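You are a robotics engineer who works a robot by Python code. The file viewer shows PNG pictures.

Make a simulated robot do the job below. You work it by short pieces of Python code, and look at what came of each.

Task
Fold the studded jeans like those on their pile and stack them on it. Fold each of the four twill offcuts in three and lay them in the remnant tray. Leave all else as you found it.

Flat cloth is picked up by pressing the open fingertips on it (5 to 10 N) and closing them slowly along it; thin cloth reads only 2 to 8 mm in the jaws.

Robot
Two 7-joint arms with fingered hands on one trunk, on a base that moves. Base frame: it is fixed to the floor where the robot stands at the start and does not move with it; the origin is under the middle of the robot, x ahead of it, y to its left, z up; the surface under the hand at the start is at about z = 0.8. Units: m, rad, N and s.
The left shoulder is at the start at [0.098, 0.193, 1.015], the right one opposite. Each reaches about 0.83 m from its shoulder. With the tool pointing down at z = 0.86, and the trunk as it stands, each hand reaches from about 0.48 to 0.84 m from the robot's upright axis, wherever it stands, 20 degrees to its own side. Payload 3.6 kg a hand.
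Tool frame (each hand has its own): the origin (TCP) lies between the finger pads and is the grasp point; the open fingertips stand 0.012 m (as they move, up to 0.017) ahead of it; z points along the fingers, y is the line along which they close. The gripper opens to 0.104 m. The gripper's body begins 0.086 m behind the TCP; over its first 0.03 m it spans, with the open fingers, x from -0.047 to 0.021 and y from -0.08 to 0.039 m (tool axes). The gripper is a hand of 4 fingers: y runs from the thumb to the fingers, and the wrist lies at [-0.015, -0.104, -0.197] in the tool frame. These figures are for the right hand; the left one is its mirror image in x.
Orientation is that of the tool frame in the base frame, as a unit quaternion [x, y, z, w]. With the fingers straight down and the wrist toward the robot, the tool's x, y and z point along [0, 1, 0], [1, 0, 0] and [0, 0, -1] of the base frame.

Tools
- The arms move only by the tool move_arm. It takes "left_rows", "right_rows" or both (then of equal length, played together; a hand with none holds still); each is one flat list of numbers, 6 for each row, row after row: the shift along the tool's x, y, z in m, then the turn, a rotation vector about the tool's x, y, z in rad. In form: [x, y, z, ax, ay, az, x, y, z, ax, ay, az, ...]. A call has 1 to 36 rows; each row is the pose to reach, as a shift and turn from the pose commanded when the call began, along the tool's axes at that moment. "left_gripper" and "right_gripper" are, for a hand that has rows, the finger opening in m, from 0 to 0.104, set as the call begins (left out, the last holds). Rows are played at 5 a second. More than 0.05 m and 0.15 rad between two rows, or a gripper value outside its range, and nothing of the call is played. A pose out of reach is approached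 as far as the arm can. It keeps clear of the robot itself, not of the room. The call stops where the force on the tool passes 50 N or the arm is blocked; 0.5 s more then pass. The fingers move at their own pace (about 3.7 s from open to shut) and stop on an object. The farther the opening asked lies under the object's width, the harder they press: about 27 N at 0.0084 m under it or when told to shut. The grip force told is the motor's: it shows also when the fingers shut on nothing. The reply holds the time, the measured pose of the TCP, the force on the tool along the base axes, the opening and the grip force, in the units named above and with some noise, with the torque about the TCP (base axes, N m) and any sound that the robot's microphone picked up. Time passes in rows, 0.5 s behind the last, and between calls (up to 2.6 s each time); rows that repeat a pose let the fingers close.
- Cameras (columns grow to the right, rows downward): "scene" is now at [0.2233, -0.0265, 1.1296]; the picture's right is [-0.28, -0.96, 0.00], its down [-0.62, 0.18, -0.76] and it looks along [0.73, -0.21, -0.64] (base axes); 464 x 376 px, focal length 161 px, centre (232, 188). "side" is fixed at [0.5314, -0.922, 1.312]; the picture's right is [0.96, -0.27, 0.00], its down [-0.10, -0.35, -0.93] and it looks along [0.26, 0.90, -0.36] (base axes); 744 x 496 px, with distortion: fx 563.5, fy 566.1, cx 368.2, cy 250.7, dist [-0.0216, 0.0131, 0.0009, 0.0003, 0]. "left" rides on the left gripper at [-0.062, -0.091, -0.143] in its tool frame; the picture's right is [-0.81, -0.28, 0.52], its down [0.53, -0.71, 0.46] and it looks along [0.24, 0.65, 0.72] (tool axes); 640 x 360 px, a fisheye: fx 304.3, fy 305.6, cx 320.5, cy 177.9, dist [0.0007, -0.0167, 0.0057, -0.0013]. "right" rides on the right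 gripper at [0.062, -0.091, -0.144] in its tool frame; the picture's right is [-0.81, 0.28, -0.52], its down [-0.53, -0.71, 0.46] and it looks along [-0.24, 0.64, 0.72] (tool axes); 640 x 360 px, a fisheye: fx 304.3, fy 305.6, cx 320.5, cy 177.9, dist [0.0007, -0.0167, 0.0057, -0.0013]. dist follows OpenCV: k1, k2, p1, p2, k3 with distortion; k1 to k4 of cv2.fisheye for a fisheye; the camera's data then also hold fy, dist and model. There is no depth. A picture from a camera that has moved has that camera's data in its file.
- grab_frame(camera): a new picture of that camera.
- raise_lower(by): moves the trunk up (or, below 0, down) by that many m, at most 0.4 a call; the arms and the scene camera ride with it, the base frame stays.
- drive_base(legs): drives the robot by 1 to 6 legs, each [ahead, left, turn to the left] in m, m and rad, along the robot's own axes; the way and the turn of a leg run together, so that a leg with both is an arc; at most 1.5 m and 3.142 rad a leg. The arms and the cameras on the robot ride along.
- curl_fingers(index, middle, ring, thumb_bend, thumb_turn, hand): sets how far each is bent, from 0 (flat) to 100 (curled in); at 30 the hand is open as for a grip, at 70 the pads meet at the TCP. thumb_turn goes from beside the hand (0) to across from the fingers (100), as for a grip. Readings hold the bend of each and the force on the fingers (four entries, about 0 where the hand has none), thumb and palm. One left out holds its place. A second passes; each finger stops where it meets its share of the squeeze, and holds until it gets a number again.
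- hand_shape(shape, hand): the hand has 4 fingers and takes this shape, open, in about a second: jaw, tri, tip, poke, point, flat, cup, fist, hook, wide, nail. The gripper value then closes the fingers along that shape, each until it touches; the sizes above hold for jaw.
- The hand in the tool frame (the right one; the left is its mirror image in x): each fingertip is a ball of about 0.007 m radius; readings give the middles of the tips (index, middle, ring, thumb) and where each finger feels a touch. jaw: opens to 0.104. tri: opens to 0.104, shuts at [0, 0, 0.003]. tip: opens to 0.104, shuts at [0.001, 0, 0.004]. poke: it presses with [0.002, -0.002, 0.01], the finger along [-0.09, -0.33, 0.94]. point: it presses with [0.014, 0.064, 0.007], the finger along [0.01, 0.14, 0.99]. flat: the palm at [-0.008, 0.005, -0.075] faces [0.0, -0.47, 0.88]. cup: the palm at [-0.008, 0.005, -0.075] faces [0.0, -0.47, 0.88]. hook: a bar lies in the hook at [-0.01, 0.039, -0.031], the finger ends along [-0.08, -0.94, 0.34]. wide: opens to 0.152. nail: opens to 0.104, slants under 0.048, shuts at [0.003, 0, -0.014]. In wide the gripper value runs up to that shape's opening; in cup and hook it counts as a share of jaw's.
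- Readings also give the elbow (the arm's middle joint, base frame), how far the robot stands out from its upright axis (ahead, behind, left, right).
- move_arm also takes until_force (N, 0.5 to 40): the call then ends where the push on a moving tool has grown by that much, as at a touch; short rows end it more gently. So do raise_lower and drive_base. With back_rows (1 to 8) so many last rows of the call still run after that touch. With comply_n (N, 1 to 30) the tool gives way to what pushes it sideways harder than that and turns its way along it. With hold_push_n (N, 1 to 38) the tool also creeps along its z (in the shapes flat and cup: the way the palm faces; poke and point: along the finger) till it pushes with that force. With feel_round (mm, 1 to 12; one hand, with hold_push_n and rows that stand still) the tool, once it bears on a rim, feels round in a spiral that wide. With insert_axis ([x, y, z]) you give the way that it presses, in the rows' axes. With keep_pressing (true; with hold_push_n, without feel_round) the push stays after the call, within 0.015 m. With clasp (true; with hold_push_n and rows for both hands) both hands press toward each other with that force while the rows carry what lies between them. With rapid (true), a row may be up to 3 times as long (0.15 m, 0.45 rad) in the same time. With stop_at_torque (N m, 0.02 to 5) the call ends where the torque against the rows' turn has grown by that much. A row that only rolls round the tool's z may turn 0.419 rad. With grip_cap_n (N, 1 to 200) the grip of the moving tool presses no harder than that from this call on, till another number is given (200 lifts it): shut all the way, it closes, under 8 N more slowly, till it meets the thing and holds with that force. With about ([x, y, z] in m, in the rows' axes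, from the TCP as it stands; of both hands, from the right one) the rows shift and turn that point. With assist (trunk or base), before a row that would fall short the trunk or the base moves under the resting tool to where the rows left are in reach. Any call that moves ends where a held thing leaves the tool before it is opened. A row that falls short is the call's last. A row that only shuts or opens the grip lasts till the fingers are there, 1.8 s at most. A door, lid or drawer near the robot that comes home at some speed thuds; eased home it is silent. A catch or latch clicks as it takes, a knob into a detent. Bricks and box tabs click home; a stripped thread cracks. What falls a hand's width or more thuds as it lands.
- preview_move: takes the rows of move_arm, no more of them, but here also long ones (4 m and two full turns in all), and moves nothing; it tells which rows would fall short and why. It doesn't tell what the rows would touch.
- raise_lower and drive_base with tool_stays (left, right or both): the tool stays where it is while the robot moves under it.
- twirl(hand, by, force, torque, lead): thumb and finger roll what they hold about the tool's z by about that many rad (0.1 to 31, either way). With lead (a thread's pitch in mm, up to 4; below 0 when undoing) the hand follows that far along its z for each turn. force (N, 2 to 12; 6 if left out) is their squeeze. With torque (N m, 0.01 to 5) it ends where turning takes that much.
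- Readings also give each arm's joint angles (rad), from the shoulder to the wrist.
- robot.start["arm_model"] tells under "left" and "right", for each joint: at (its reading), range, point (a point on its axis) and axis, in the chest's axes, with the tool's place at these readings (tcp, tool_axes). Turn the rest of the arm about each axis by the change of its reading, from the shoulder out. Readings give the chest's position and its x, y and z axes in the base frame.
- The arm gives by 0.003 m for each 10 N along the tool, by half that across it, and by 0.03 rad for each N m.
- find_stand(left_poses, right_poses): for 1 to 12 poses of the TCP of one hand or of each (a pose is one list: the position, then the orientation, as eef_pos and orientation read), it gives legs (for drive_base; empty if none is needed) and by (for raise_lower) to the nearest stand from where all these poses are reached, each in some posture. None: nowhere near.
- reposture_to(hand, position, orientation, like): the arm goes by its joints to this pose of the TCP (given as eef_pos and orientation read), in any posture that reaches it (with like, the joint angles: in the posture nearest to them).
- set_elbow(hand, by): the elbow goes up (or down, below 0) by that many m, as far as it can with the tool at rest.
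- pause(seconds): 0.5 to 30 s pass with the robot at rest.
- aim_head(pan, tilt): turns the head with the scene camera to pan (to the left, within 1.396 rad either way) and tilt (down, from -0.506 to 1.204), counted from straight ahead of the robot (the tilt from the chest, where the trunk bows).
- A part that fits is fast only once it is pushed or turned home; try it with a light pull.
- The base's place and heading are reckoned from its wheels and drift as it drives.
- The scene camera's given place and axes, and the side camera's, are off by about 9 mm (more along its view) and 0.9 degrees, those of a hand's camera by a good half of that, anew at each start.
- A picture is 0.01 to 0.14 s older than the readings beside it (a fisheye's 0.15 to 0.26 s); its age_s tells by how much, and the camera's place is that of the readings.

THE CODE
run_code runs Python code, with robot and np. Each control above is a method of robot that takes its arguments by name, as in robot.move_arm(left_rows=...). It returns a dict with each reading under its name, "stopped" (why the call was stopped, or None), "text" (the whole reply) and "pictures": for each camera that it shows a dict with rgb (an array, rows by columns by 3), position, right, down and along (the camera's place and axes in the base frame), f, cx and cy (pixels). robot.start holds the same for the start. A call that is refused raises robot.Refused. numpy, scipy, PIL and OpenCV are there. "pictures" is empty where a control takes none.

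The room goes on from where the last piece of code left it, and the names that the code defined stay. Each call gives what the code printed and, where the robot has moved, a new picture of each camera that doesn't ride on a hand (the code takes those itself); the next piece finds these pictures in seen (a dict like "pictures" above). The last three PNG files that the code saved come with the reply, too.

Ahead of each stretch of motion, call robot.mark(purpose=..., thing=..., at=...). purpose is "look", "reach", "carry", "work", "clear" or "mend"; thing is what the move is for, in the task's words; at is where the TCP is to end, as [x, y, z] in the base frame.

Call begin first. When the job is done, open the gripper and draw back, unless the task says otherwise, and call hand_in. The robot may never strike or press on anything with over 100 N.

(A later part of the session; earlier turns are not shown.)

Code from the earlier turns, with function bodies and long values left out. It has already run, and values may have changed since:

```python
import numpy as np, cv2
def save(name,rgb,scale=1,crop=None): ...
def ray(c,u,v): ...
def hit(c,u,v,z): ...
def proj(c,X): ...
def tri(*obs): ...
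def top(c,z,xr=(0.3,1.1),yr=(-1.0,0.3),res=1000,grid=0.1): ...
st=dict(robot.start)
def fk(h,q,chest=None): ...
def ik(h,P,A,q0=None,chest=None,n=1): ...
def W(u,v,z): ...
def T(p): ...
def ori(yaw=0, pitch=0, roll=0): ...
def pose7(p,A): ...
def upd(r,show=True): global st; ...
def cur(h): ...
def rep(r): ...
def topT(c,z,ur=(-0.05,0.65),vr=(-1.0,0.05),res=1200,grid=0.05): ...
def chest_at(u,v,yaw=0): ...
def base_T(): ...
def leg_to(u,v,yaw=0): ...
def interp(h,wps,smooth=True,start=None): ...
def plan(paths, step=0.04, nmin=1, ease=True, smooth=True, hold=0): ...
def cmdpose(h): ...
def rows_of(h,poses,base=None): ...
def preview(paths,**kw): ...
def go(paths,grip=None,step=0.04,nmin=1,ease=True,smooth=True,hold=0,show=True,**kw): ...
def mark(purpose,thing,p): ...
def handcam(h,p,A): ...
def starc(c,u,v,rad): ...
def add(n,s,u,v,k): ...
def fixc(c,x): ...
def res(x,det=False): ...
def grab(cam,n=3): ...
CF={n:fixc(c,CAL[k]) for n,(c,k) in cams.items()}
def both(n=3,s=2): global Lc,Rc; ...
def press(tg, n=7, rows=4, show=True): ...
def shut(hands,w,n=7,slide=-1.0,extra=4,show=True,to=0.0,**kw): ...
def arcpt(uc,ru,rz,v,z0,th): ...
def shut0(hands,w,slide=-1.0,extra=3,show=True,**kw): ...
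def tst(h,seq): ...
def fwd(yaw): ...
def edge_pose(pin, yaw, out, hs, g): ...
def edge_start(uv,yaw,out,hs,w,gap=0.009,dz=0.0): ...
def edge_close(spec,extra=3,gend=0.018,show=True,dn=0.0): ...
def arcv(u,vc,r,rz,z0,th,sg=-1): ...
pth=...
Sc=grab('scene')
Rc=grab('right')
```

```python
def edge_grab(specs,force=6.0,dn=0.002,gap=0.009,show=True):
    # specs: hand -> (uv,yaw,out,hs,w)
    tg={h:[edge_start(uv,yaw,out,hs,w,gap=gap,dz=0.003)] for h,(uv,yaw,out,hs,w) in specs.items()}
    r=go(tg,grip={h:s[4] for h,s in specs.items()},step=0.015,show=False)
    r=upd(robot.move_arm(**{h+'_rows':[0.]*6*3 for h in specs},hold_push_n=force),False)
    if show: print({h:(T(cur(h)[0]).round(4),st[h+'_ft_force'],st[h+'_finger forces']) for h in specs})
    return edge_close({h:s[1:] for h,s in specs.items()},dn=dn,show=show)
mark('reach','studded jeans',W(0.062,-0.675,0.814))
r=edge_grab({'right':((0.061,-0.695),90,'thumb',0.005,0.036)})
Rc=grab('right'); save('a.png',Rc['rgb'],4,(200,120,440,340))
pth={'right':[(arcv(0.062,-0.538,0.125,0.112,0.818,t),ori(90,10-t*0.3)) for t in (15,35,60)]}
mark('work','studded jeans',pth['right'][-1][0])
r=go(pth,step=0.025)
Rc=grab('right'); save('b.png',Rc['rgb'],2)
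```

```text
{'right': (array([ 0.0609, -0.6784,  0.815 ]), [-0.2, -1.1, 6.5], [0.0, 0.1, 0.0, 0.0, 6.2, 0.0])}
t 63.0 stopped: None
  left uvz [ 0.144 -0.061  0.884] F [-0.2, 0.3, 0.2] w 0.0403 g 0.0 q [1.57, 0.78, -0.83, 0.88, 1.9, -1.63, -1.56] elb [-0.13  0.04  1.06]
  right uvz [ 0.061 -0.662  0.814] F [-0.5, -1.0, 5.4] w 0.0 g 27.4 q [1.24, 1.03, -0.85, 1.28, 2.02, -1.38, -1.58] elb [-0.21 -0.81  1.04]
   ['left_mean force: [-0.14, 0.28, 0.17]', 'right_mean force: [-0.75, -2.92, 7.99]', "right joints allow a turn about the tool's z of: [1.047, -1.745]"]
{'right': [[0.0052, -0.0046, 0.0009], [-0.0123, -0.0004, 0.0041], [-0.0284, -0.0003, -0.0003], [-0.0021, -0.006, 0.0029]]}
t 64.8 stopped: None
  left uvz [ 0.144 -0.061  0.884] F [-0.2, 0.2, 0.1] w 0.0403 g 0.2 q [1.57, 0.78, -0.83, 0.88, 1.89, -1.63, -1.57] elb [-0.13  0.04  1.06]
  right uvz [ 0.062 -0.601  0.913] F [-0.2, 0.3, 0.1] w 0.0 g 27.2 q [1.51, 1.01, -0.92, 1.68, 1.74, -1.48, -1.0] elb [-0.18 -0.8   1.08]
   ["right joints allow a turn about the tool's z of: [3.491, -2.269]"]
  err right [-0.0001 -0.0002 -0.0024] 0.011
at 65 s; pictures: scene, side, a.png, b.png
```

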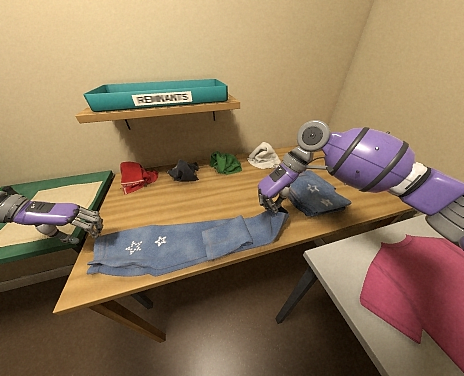

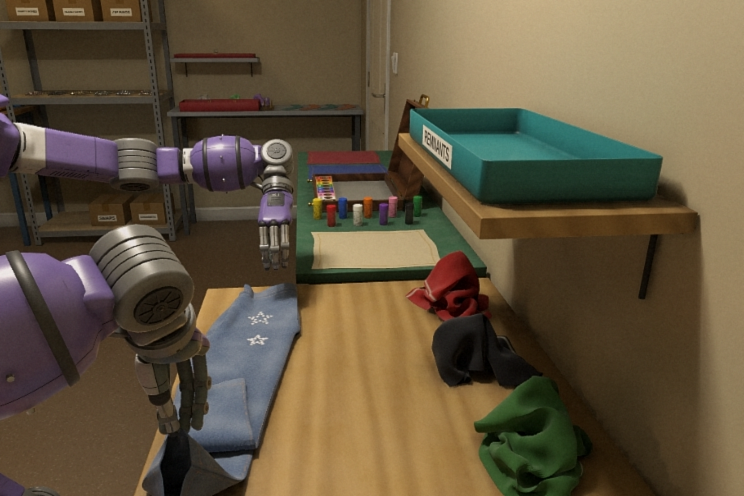

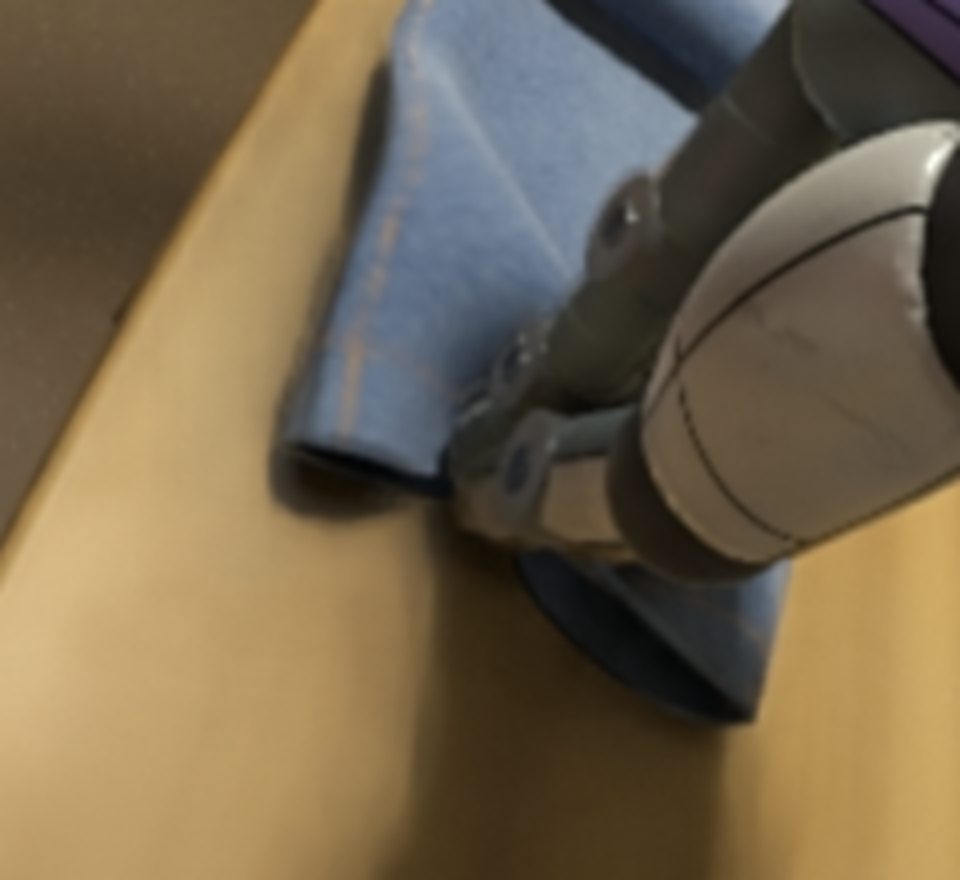

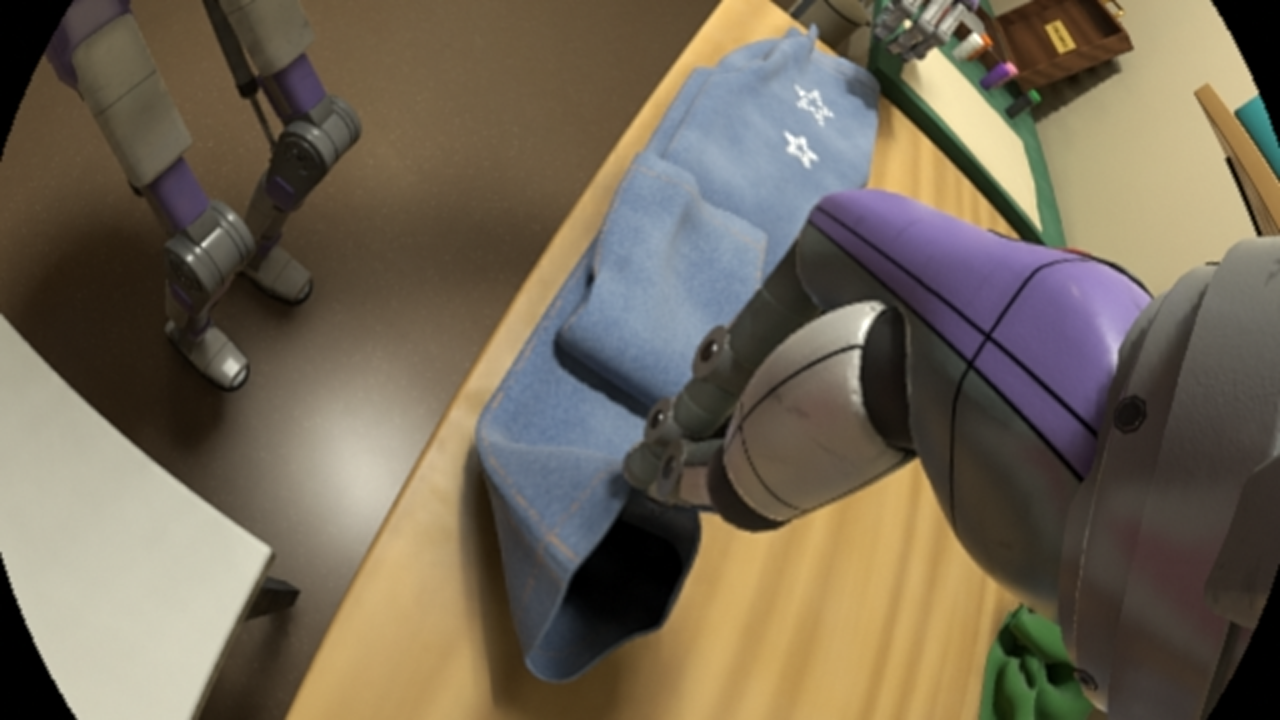

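```python
pth={'right':[(arcv(0.064,-0.54,0.125,0.105,0.83,t),ori(90,14-t*0.33)) for t in (85,110,135,158)]+[(W(0.065,-0.414,0.842),ori(90,-42))]}
mark('work','studded jeans',pth['right'][-1][0])
r=go(pth,step=0.025)
both(); Sc=grab('scene'); save('c.png',Sc['rgb'],5,(150,150,330,290))
```

```text
t 67.5 stopped: None
  left uvz [ 0.144 -0.061  0.884] F [-0.3, 0.4, 0.0] w 0.0403 g 0.1 q [1.57, 0.78, -0.83, 0.88, 1.9, -1.63, -1.56] elb [-0.13  0.04  1.06]
  right uvz [ 0.064 -0.414  0.841] F [0.3, 0.6, 0.6] w 0.0 g 26.8 q [1.7, 0.3, -1.38, 1.52, 1.17, -1.7, -0.4] elb [-0.06 -0.61  1.05]
   ["right joints allow a turn about the tool's z of: [2.618, -1.222]"]
  err right [-0.0007 -0.0005 -0.0013] 0.007
at 68 s; pictures: scene, side, a.png, b.png, c.png
```

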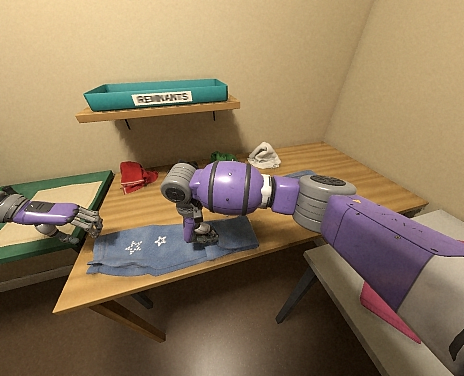

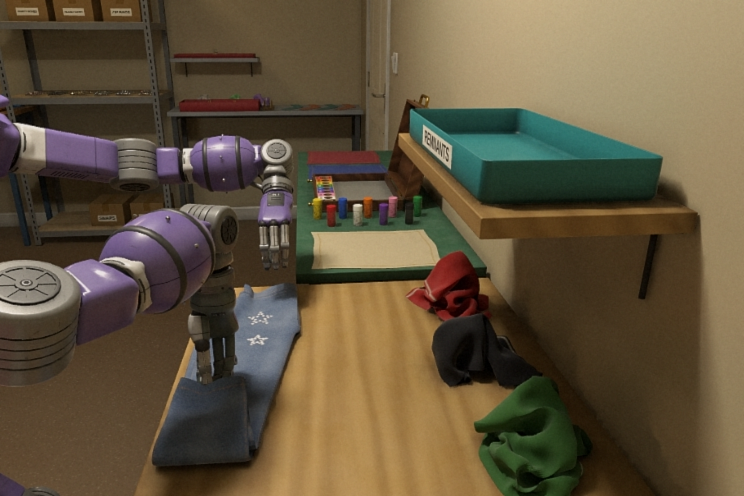

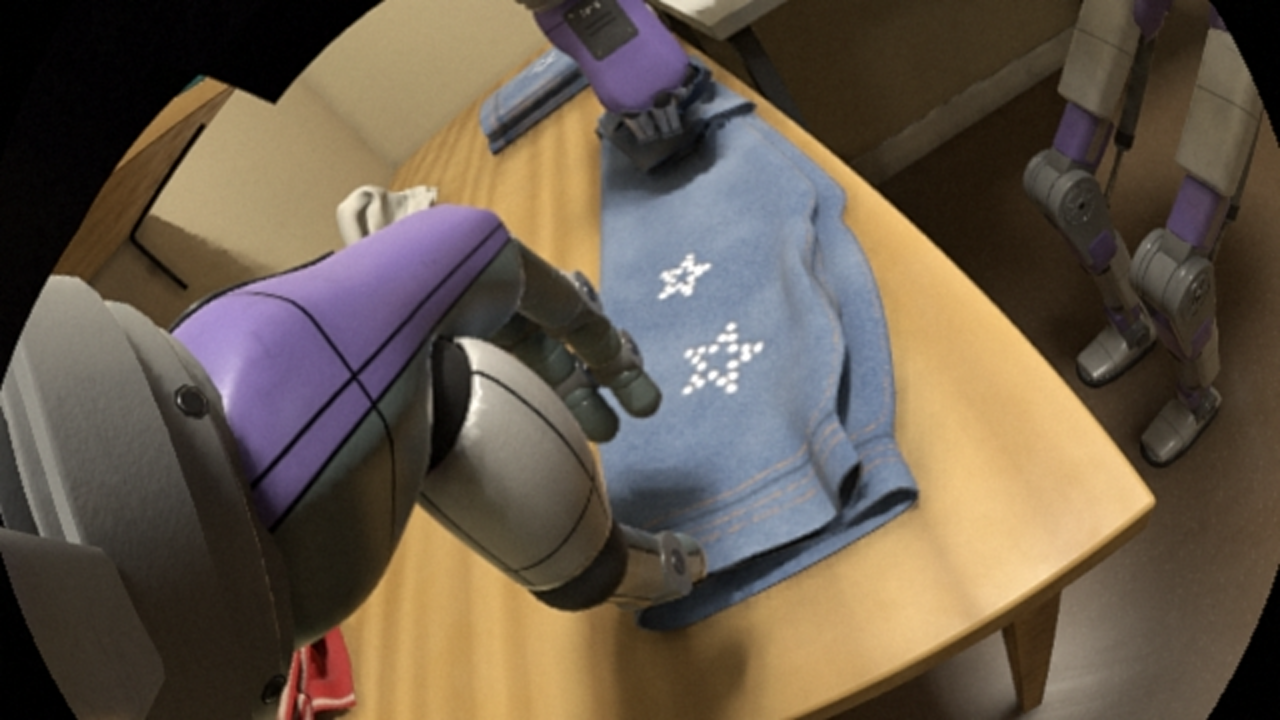

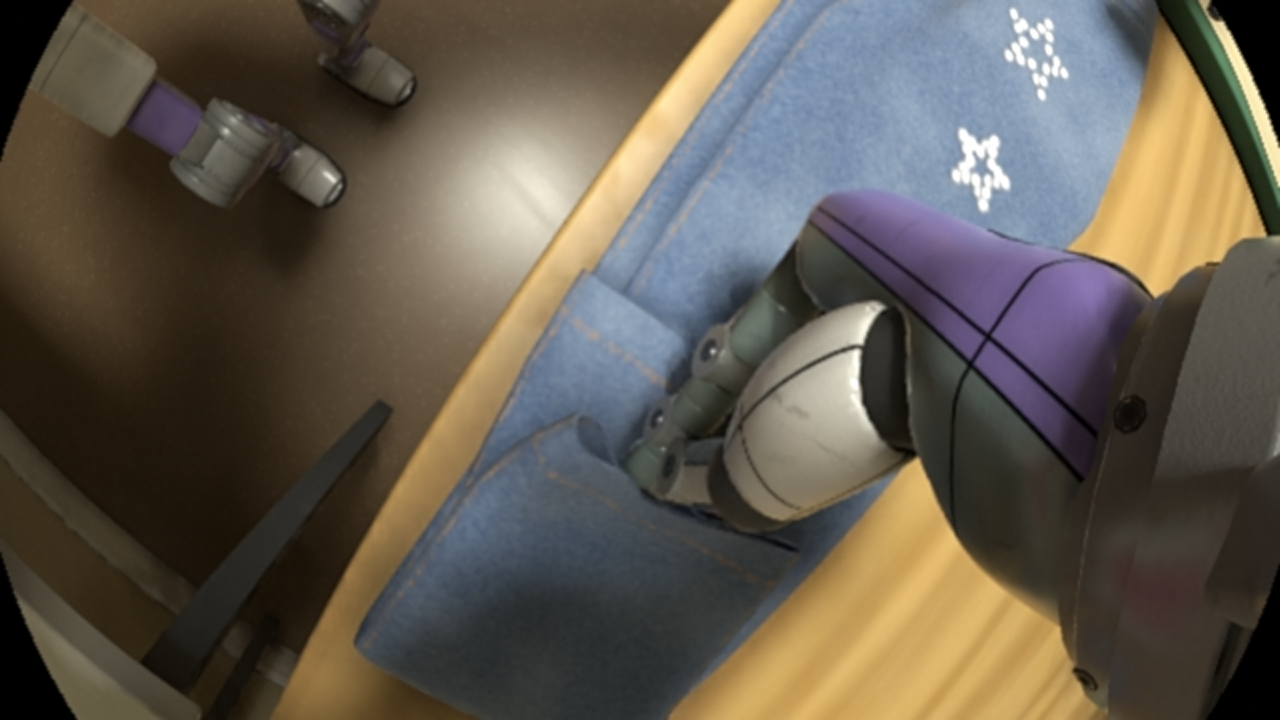

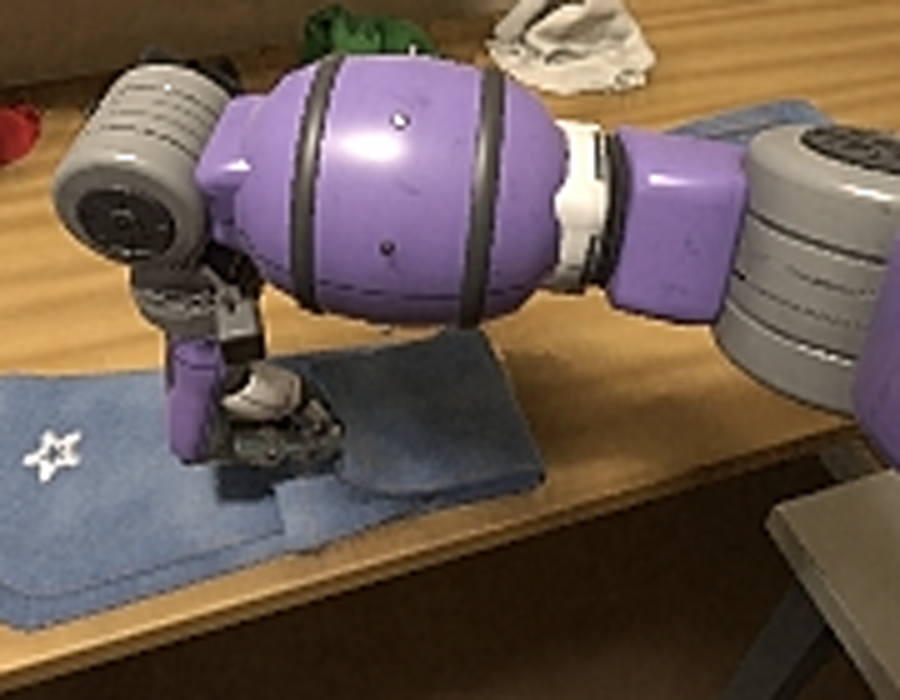

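```python
r=go({'right':[(W(0.066,-0.399,0.841),ori(90,-42))]},step=0.008,show=False)
mark('clear','studded jeans',W(0.09,-0.73,0.97))
r=go({'right':[(W(0.066,-0.393,0.844),ori(90,-42)),(W(0.066,-0.372,0.850),ori(90,-38)),(W(0.066,-0.375,0.885),ori(90,-28))]},grip={'right':0.03},step=0.012,show=False)
r=go({'right':[(W(0.07,-0.52,0.94),ori(55,-8)),(W(0.09,-0.74,0.97),ori(10,0))],'left':[(W(0.14,-0.05,0.86),ori(-90,5)),(W(0.135,-0.043,0.826),ori(-90,0))]},grip={'left':0.036,'right':0.05})
mark('mend','studded jeans',W(0.065,-0.043,0.822))
r=go({'left':[(W(0.11,-0.043,0.823),ori(-90,0)),(W(0.062,-0.043,0.820),ori(-90,0)),(W(0.075,-0.045,0.852),ori(-90,0)),(W(0.138,-0.06,0.85),ori(-90,2))]},step=0.02)
both(); save('c.png',topT(Rc,0.81,(-0.02,0.25),(-0.62,0.0),2200,0.05))
```

```text
t 73.3 stopped: None
  left uvz [ 0.136 -0.043  0.826] F [0.1, 0.3, 0.4] w 0.0371 g 0.2 q [1.49, 0.8, -0.88, 0.95, 1.76, -1.53, -1.59] elb [-0.14  0.04  1.05]
  right uvz [ 0.088 -0.74   0.972] F [0.3, -0.1, 0.1] w 0.0486 g 0.0 q [1.33, 1.44, -0.73, 1.89, 1.35, -1.07, 0.26] elb [-0.29 -0.86  1.14]
   ["left joints allow a turn about the tool's z of: [0.524, -4.538]", "right joints allow a turn about the tool's z of: [2.967, -2.967]"]
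  err right [-0.002  -0.0004  0.0016] 0.008
  err left [ 0.0009  0.0005 -0.0002] 0.012
t 75.8 stopped: None
  left uvz [ 0.138 -0.061  0.85 ] F [-0.1, 0.1, 0.0] w 0.0371 g 0.1 q [1.51, 0.8, -0.86, 1.0, 1.78, -1.55, -1.5] elb [-0.14  0.04  1.05]
  right uvz [ 0.088 -0.74   0.971] F [0.4, 0.2, 0.2] w 0.0486 g 0.0 q [1.33, 1.44, -0.73, 1.89, 1.35, -1.07, 0.26] elb [-0.29 -0.86  1.14]
   ["left joints allow a turn about the tool's z of: [0.698, -4.363]"]
  err left [ 0.0002 -0.0011  0.0005] 0.006
at 76 s; pictures: scene, side, a.png, b.png, c.png
```

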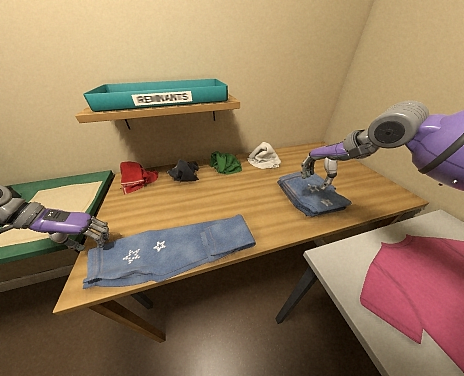

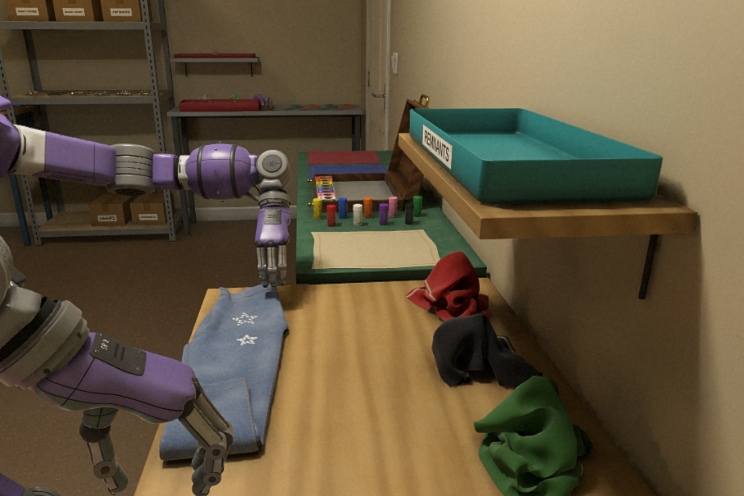

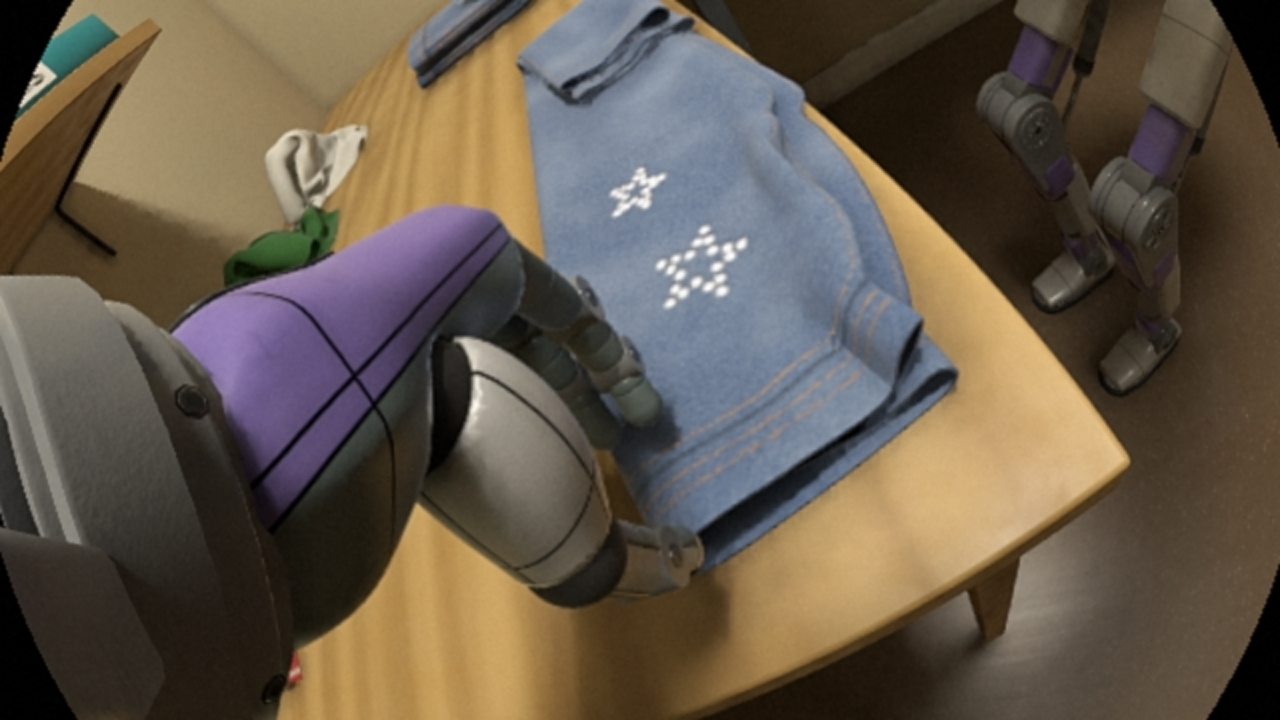

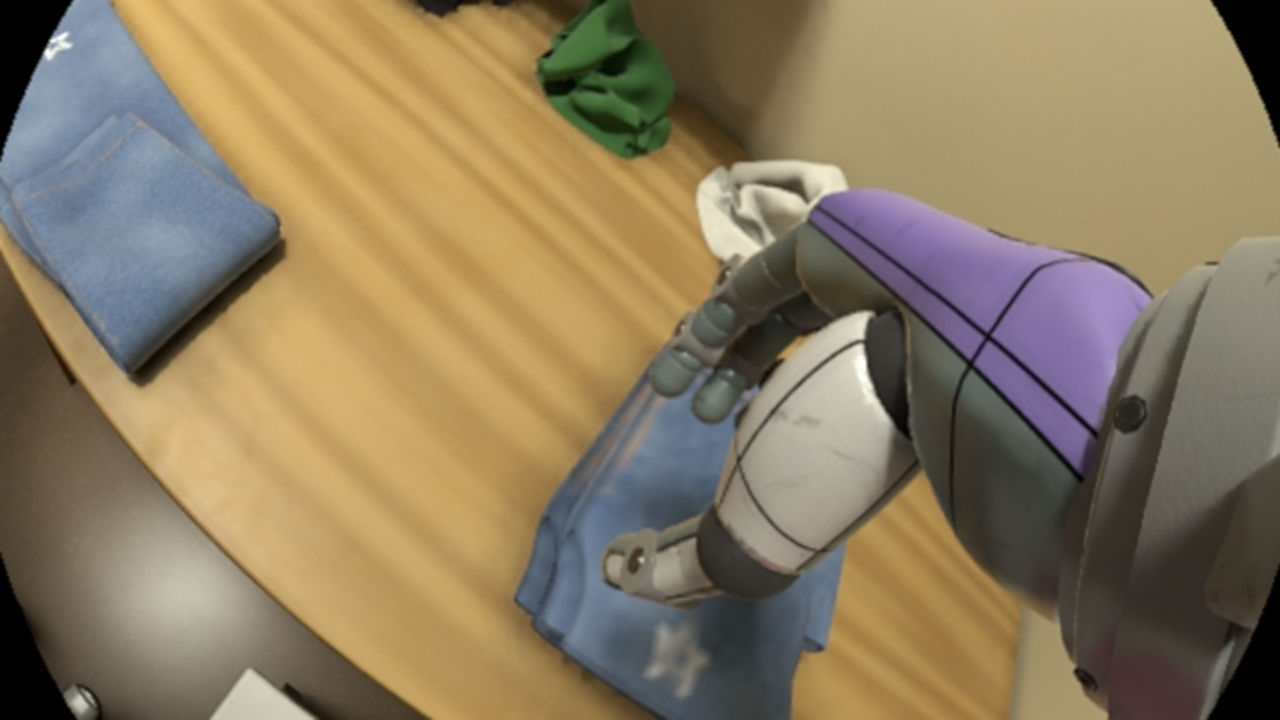

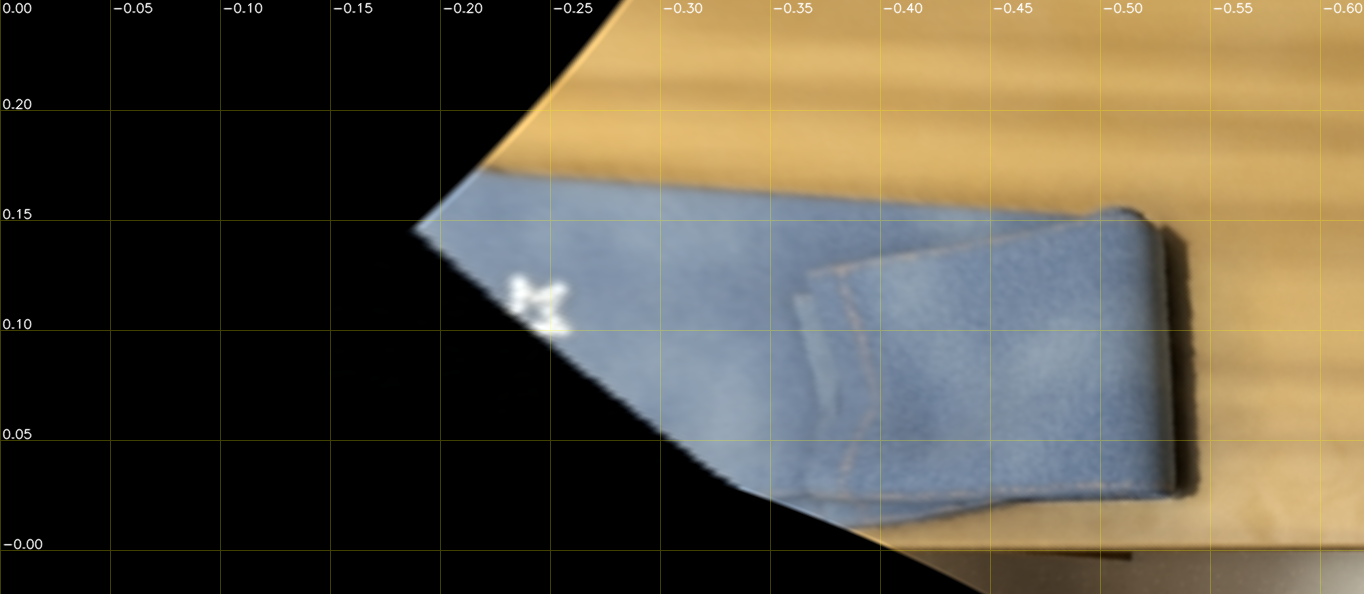

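```python
Sc=grab('scene',4); save('a.png',topT(Sc,0.808,(-0.03,0.25),(-0.62,0.02),2200))
save('b.png',topT(Lc,0.808,(-0.03,0.25),(-0.62,0.02),2200))
Dc=grab('side'); save('c.png',topT(Dc,0.808,(-0.03,0.25),(-0.62,0.02),2200))
```

```text
at 76 s; pictures: a.png, b.png, c.png
```

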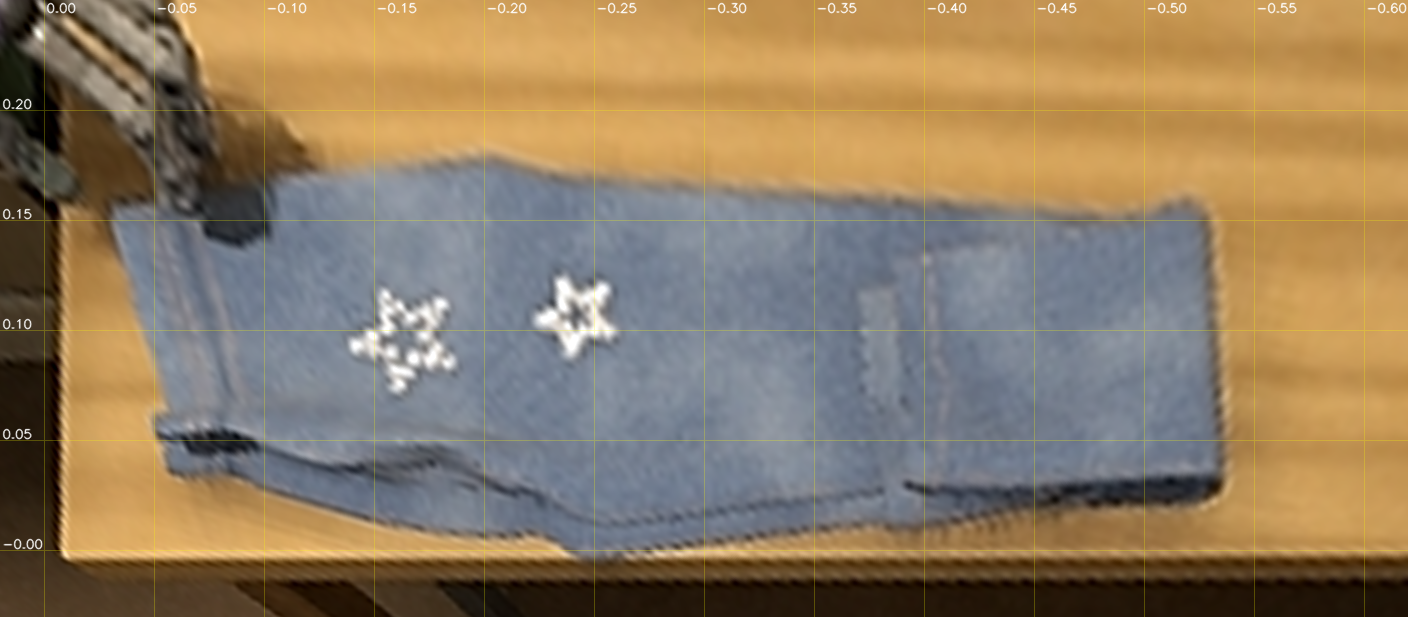

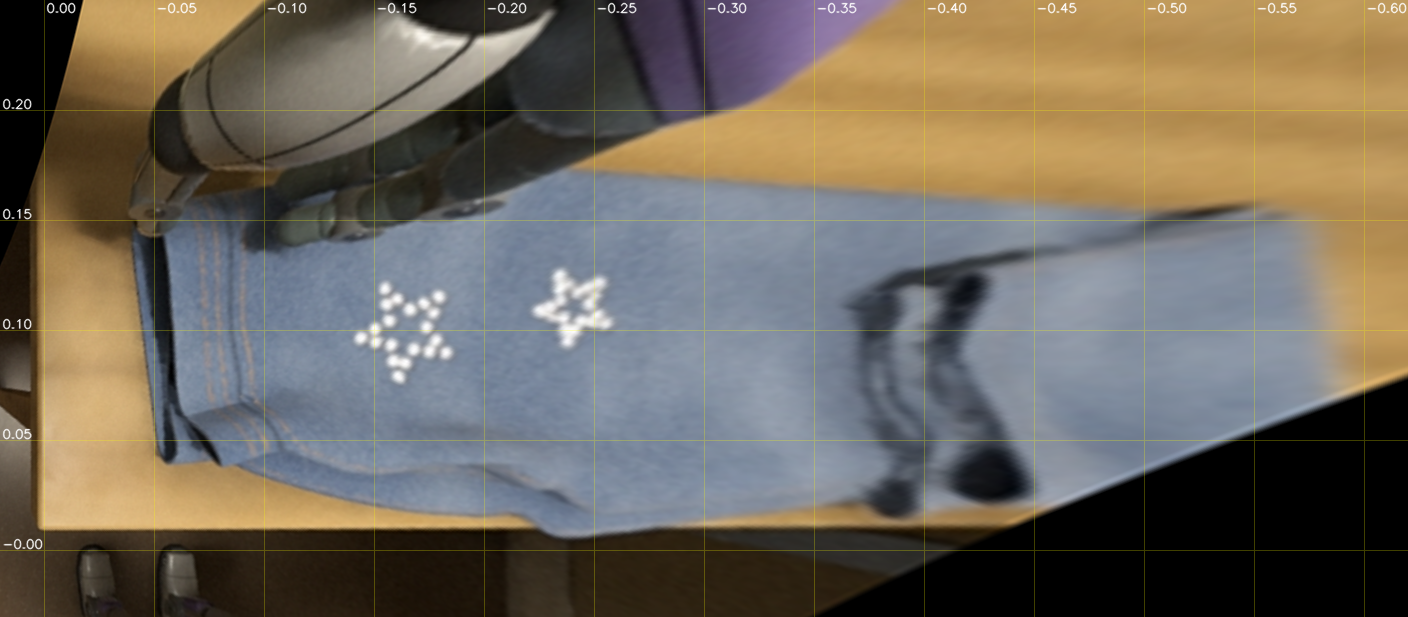

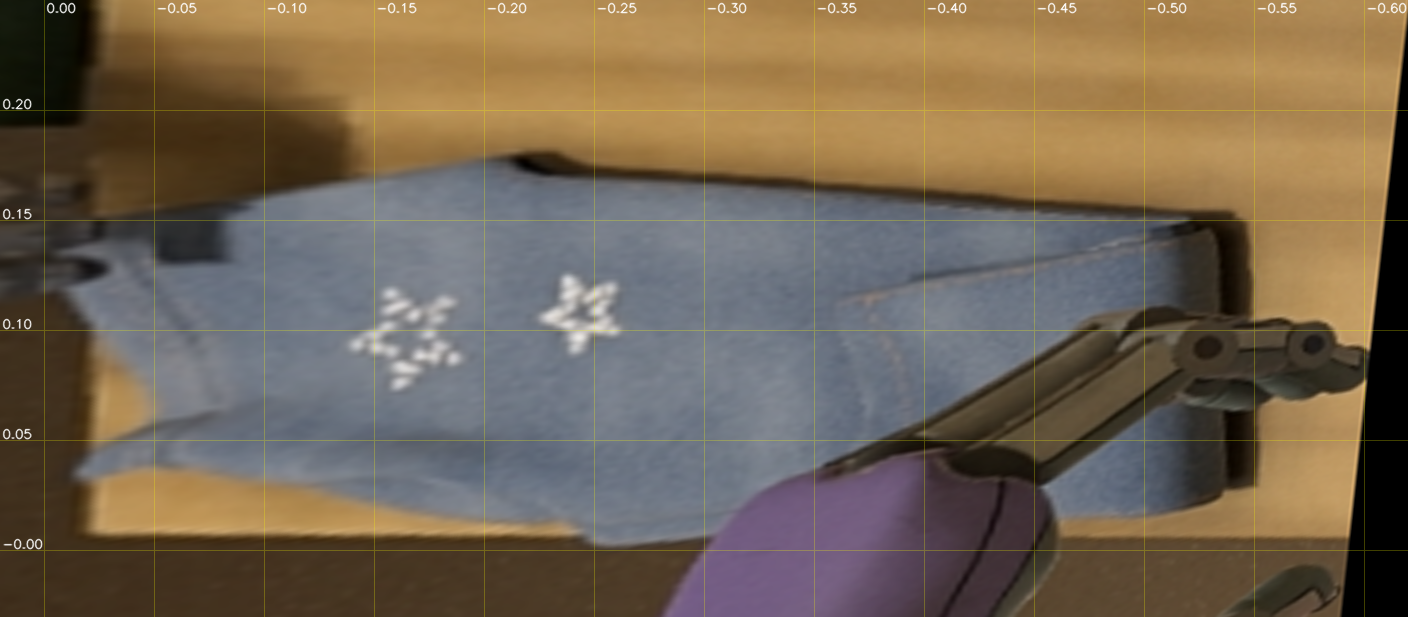

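```python
P,A=edge_start((0.098,-0.046),-84,'thumb',0.0025,0.04,gap=0.008,dz=0.006); print(T(P))
mark('reach','studded jeans',P)
r=go({'left':[(P+np.array([0,0,0.014]),A),(P,A)]},grip={'left':0.04},step=0.02,show=False)
r=upd(robot.move_arm(left_rows=[0.]*6*4,hold_push_n=7.0)); print(st['left_finger forces'])
Lc=grab('left'); save('b.png',Lc['rgb'],4,(230,120,500,340))
```

```text
[ 0.09999239 -0.06495635  0.81824632]
t 78.3 stopped: None
  left uvz [ 0.1   -0.064  0.816] F [-0.2, 0.7, 6.6] w 0.0397 g 0.1 q [1.32, 0.95, -0.84, 1.27, 1.84, -1.35, -1.39] elb [-0.18  0.08  1.03]
  right uvz [ 0.088 -0.74   0.971] F [-0.2, 0.0, 0.2] w 0.0486 g 0.1 q [1.33, 1.44, -0.73, 1.89, 1.35, -1.07, 0.26] elb [-0.29 -0.86  1.13]
   ['left_mean force: [0.09, 0.28, 4.34]', 'right_mean force: [-0.12, -0.04, 0.15]', "left joints allow a turn about the tool's z of: [1.745, -3.84]"]
[0.0, 0.0, 0.0, 0.0, 0.0, 0.0]
at 78 s; pictures: scene, side, b.png
```

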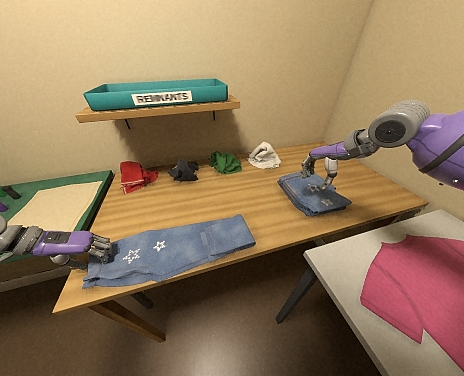

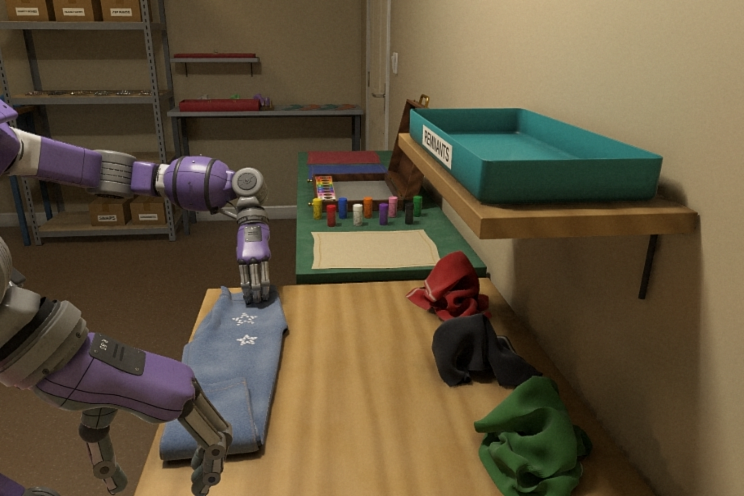

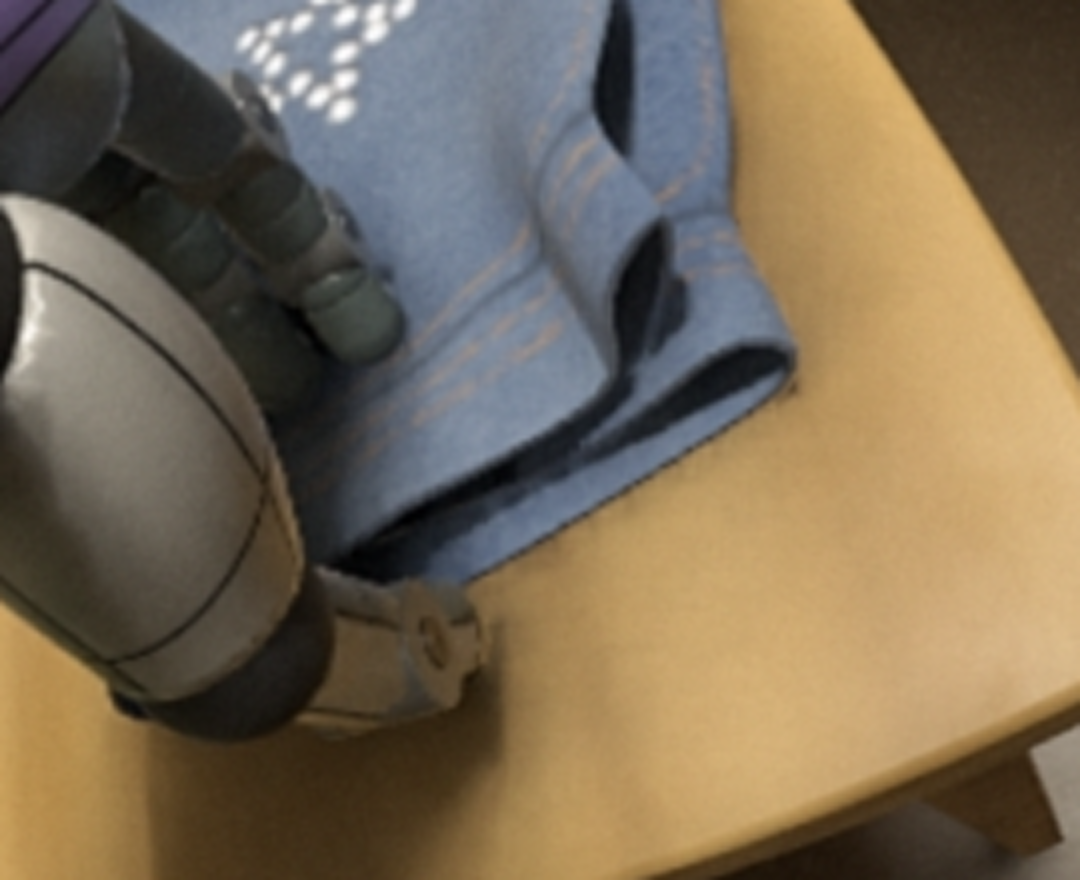

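```python
def edge_close2(spec,extra=3,gend=0.018,show=True):
    # spec: hand -> (yaw,out,hs,w,hs_new,dpin)
    a={}; k=max(int(np.ceil(s[3]/0.0056)) for s in spec.values())
    for h,(yaw,out,hs,w,hn,dp) in spec.items():
        g0=w+0.0145; P0_,A0_=edge_pose(np.zeros(3),yaw,out,hs,g0); poses=[]
        for i in range(1,k+extra+1):
            poses.append(edge_pose(np.array([0,0,dp]),yaw,out,hn,max(gend,g0-0.0056*i)))
        a[h+'_rows']=rows_of(h,poses,(P0_,A0_)); a[h+'_gripper']=0.0
    r=upd(robot.move_arm(**a),show)
    if show: print({h:(st[h+'_fingertips'],st[h+'_finger forces']) for h in spec})
    return r
r=edge_close2({'left':(-84,'thumb',0.0025,0.04,0.006,0.0)})
Lc=grab('left'); save('a.png',Lc['rgb'],4,(230,120,500,340))
print(st['left_orientation'])
def arc2(p0,p1,hh,th):
    p0=np.array(p0);p1=np.array(p1); s=(1-np.cos(np.radians(th)))/2; p=p0+(p1-p0)*s
    return W(p[0],p[1],p[2]+hh*np.sin(np.radians(th)))
a0=T(cur('left')[0])+[0,0,0.003]; a1=np.array([0.135,-0.487,0.846])
mark('work','studded jeans',arc2(a0,a1,0.17,25))
r=go({'left':[(arc2(a0,a1,0.17,t),ori(-84,18-t*0.3)) for t in (10,25)]},step=0.025)
Lc=grab('left'); save('b.png',Lc['rgb'],2)
```

```text
t 81.0 stopped: None
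  left uvz [ 0.102 -0.082  0.818] F [-1.8, 1.6, 14.1] w 0.0 g 27.1 q [1.23, 0.89, -0.72, 1.1, 2.07, -1.4, -1.6] elb [-0.19  0.06  1.01]
  right uvz [ 0.087 -0.741  0.972] F [0.0, 0.0, 0.2] w 0.0486 g 0.0 q [1.33, 1.44, -0.72, 1.89, 1.35, -1.07, 0.26] elb [-0.29 -0.86  1.13]
   ['left_mean force: [-1.08, 3.63, 14.17]', 'right_mean force: [-0.04, 0.03, 0.18]', "left joints allow a turn about the tool's z of: [1.571, -1.047]"]
{'left': ([[-0.007, 0.003, 0.0043], [0.0125, 0.0018, 0.0043], [0.0286, -0.0001, -0.0003], [-0.001, -0.012, 0.0019]], [0.0, 0.0, 0.1, 0.0, 0.0, 0.1])}
[0.985, -0.029, 0.0, 0.17]
t 82.4 stopped: None
  left uvz [ 0.103 -0.101  0.887] F [-0.3, 0.1, -0.5] w 0.0 g 27.5 q [1.37, 0.96, -0.78, 1.36, 1.95, -1.39, -1.27] elb [-0.18  0.08  1.05]
  right uvz [ 0.088 -0.74   0.971] F [0.1, -0.3, 0.1] w 0.0486 g 0.1 q [1.32, 1.44, -0.73, 1.89, 1.35, -1.07, 0.26] elb [-0.29 -0.86  1.14]
   ["left joints allow a turn about the tool's z of: [1.92, -3.84]"]
  err left [-0.0001 -0.     -0.0066] 0.007
at 83 s; pictures: scene, side, a.png, b.png
```

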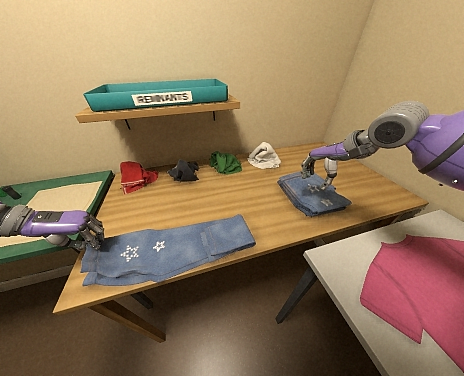

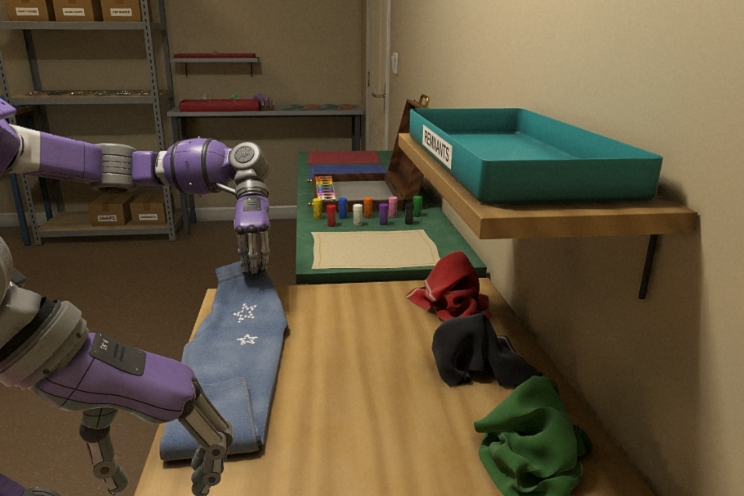

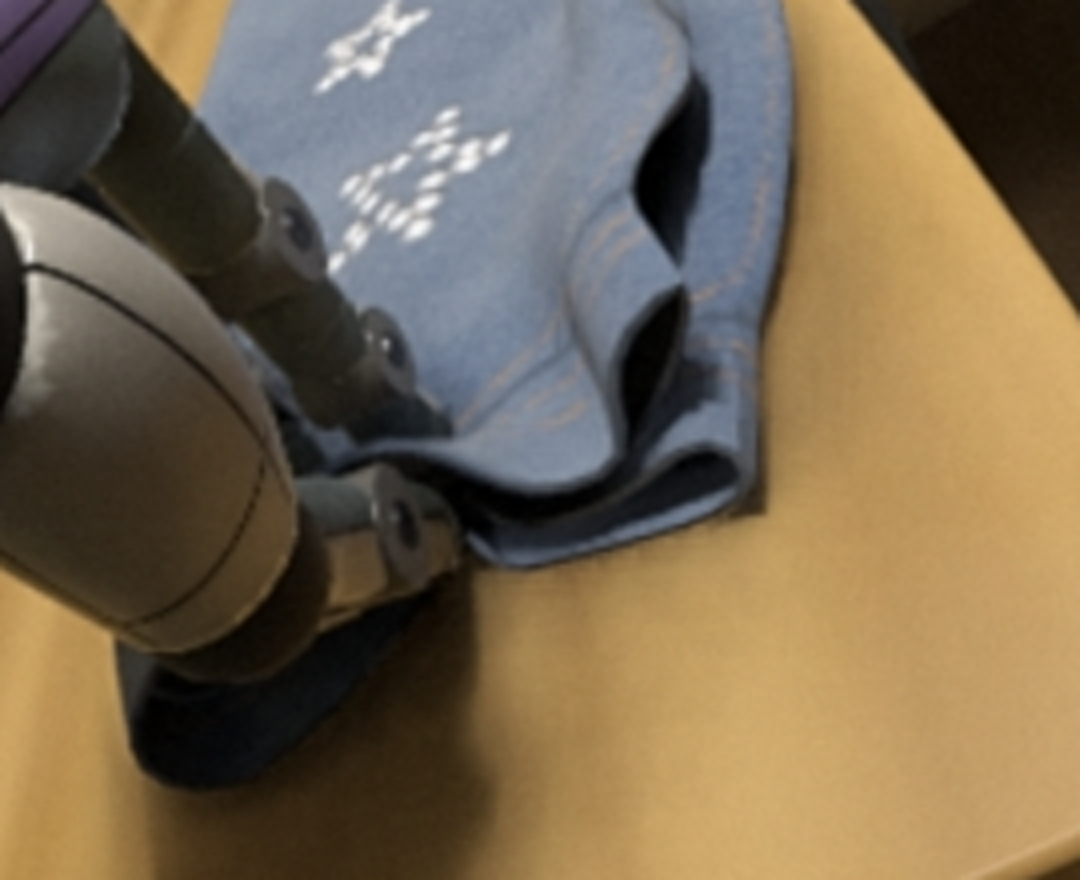

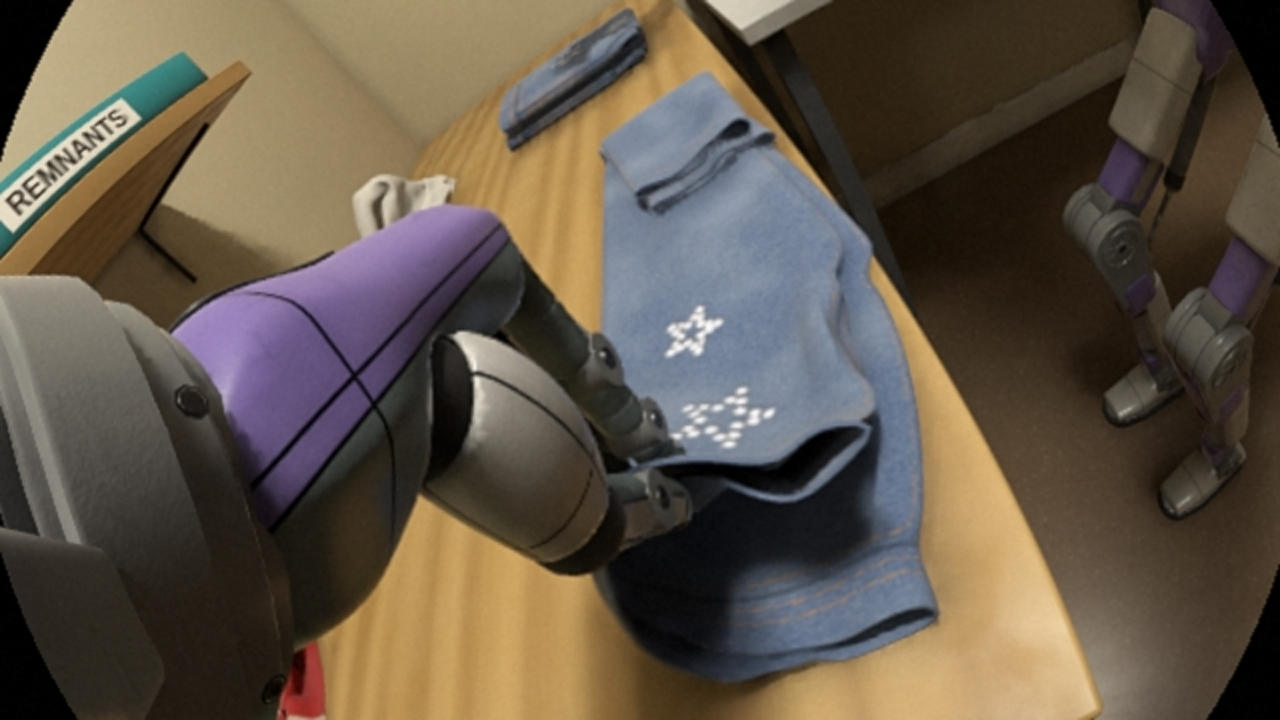

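```python
print('green corner',T(tri((CF['S'],333/3,570/3),(CF['D'],593/2,548/2),(CF['S2'],205/3,812/3))[0]))
print([T(hit(CF['D'],u/2,548/2,0.8)).round(3) for u in(593,700,900)])
for bu,bv in((-0.417,-0.358),(-0.34,-0.30),(-0.33,-0.27)):
    ch=chest_at(bu,bv)
    print(bu,bv,[round(ik('left',W(u,v,z),ori(y,p),chest=ch,n=3)[1],3) for u,v,z,y,p in[(0.098,0.028,0.79,-84,40),(0.098,0.028,0.79,-75,40),(0.098,0.028,0.79,-75,32),(0.135,-0.40,0.845,-84,-45)]])
save('a.png',topT(Lc,0.803,(-0.05,0.3),(-0.3,0.1),3000,0.02))
```

```text
green corner [0.18869323 0.01411965 0.807     ]
[array([0.194, 0.052, 0.8  ]), array([0.315, 0.039, 0.8  ]), array([0.54 , 0.013, 0.8  ])]
-0.417 -0.358 [np.float64(0.037), np.float64(0.021), np.float64(0.009), np.float64(0.0)]
-0.34 -0.3 [np.float64(0.0), np.float64(0.0), np.float64(0.0), np.float64(0.0)]
-0.33 -0.27 [np.float64(0.0), np.float64(0.0), np.float64(0.0), np.float64(0.0)]
at 83 s; pictures: a.png
```

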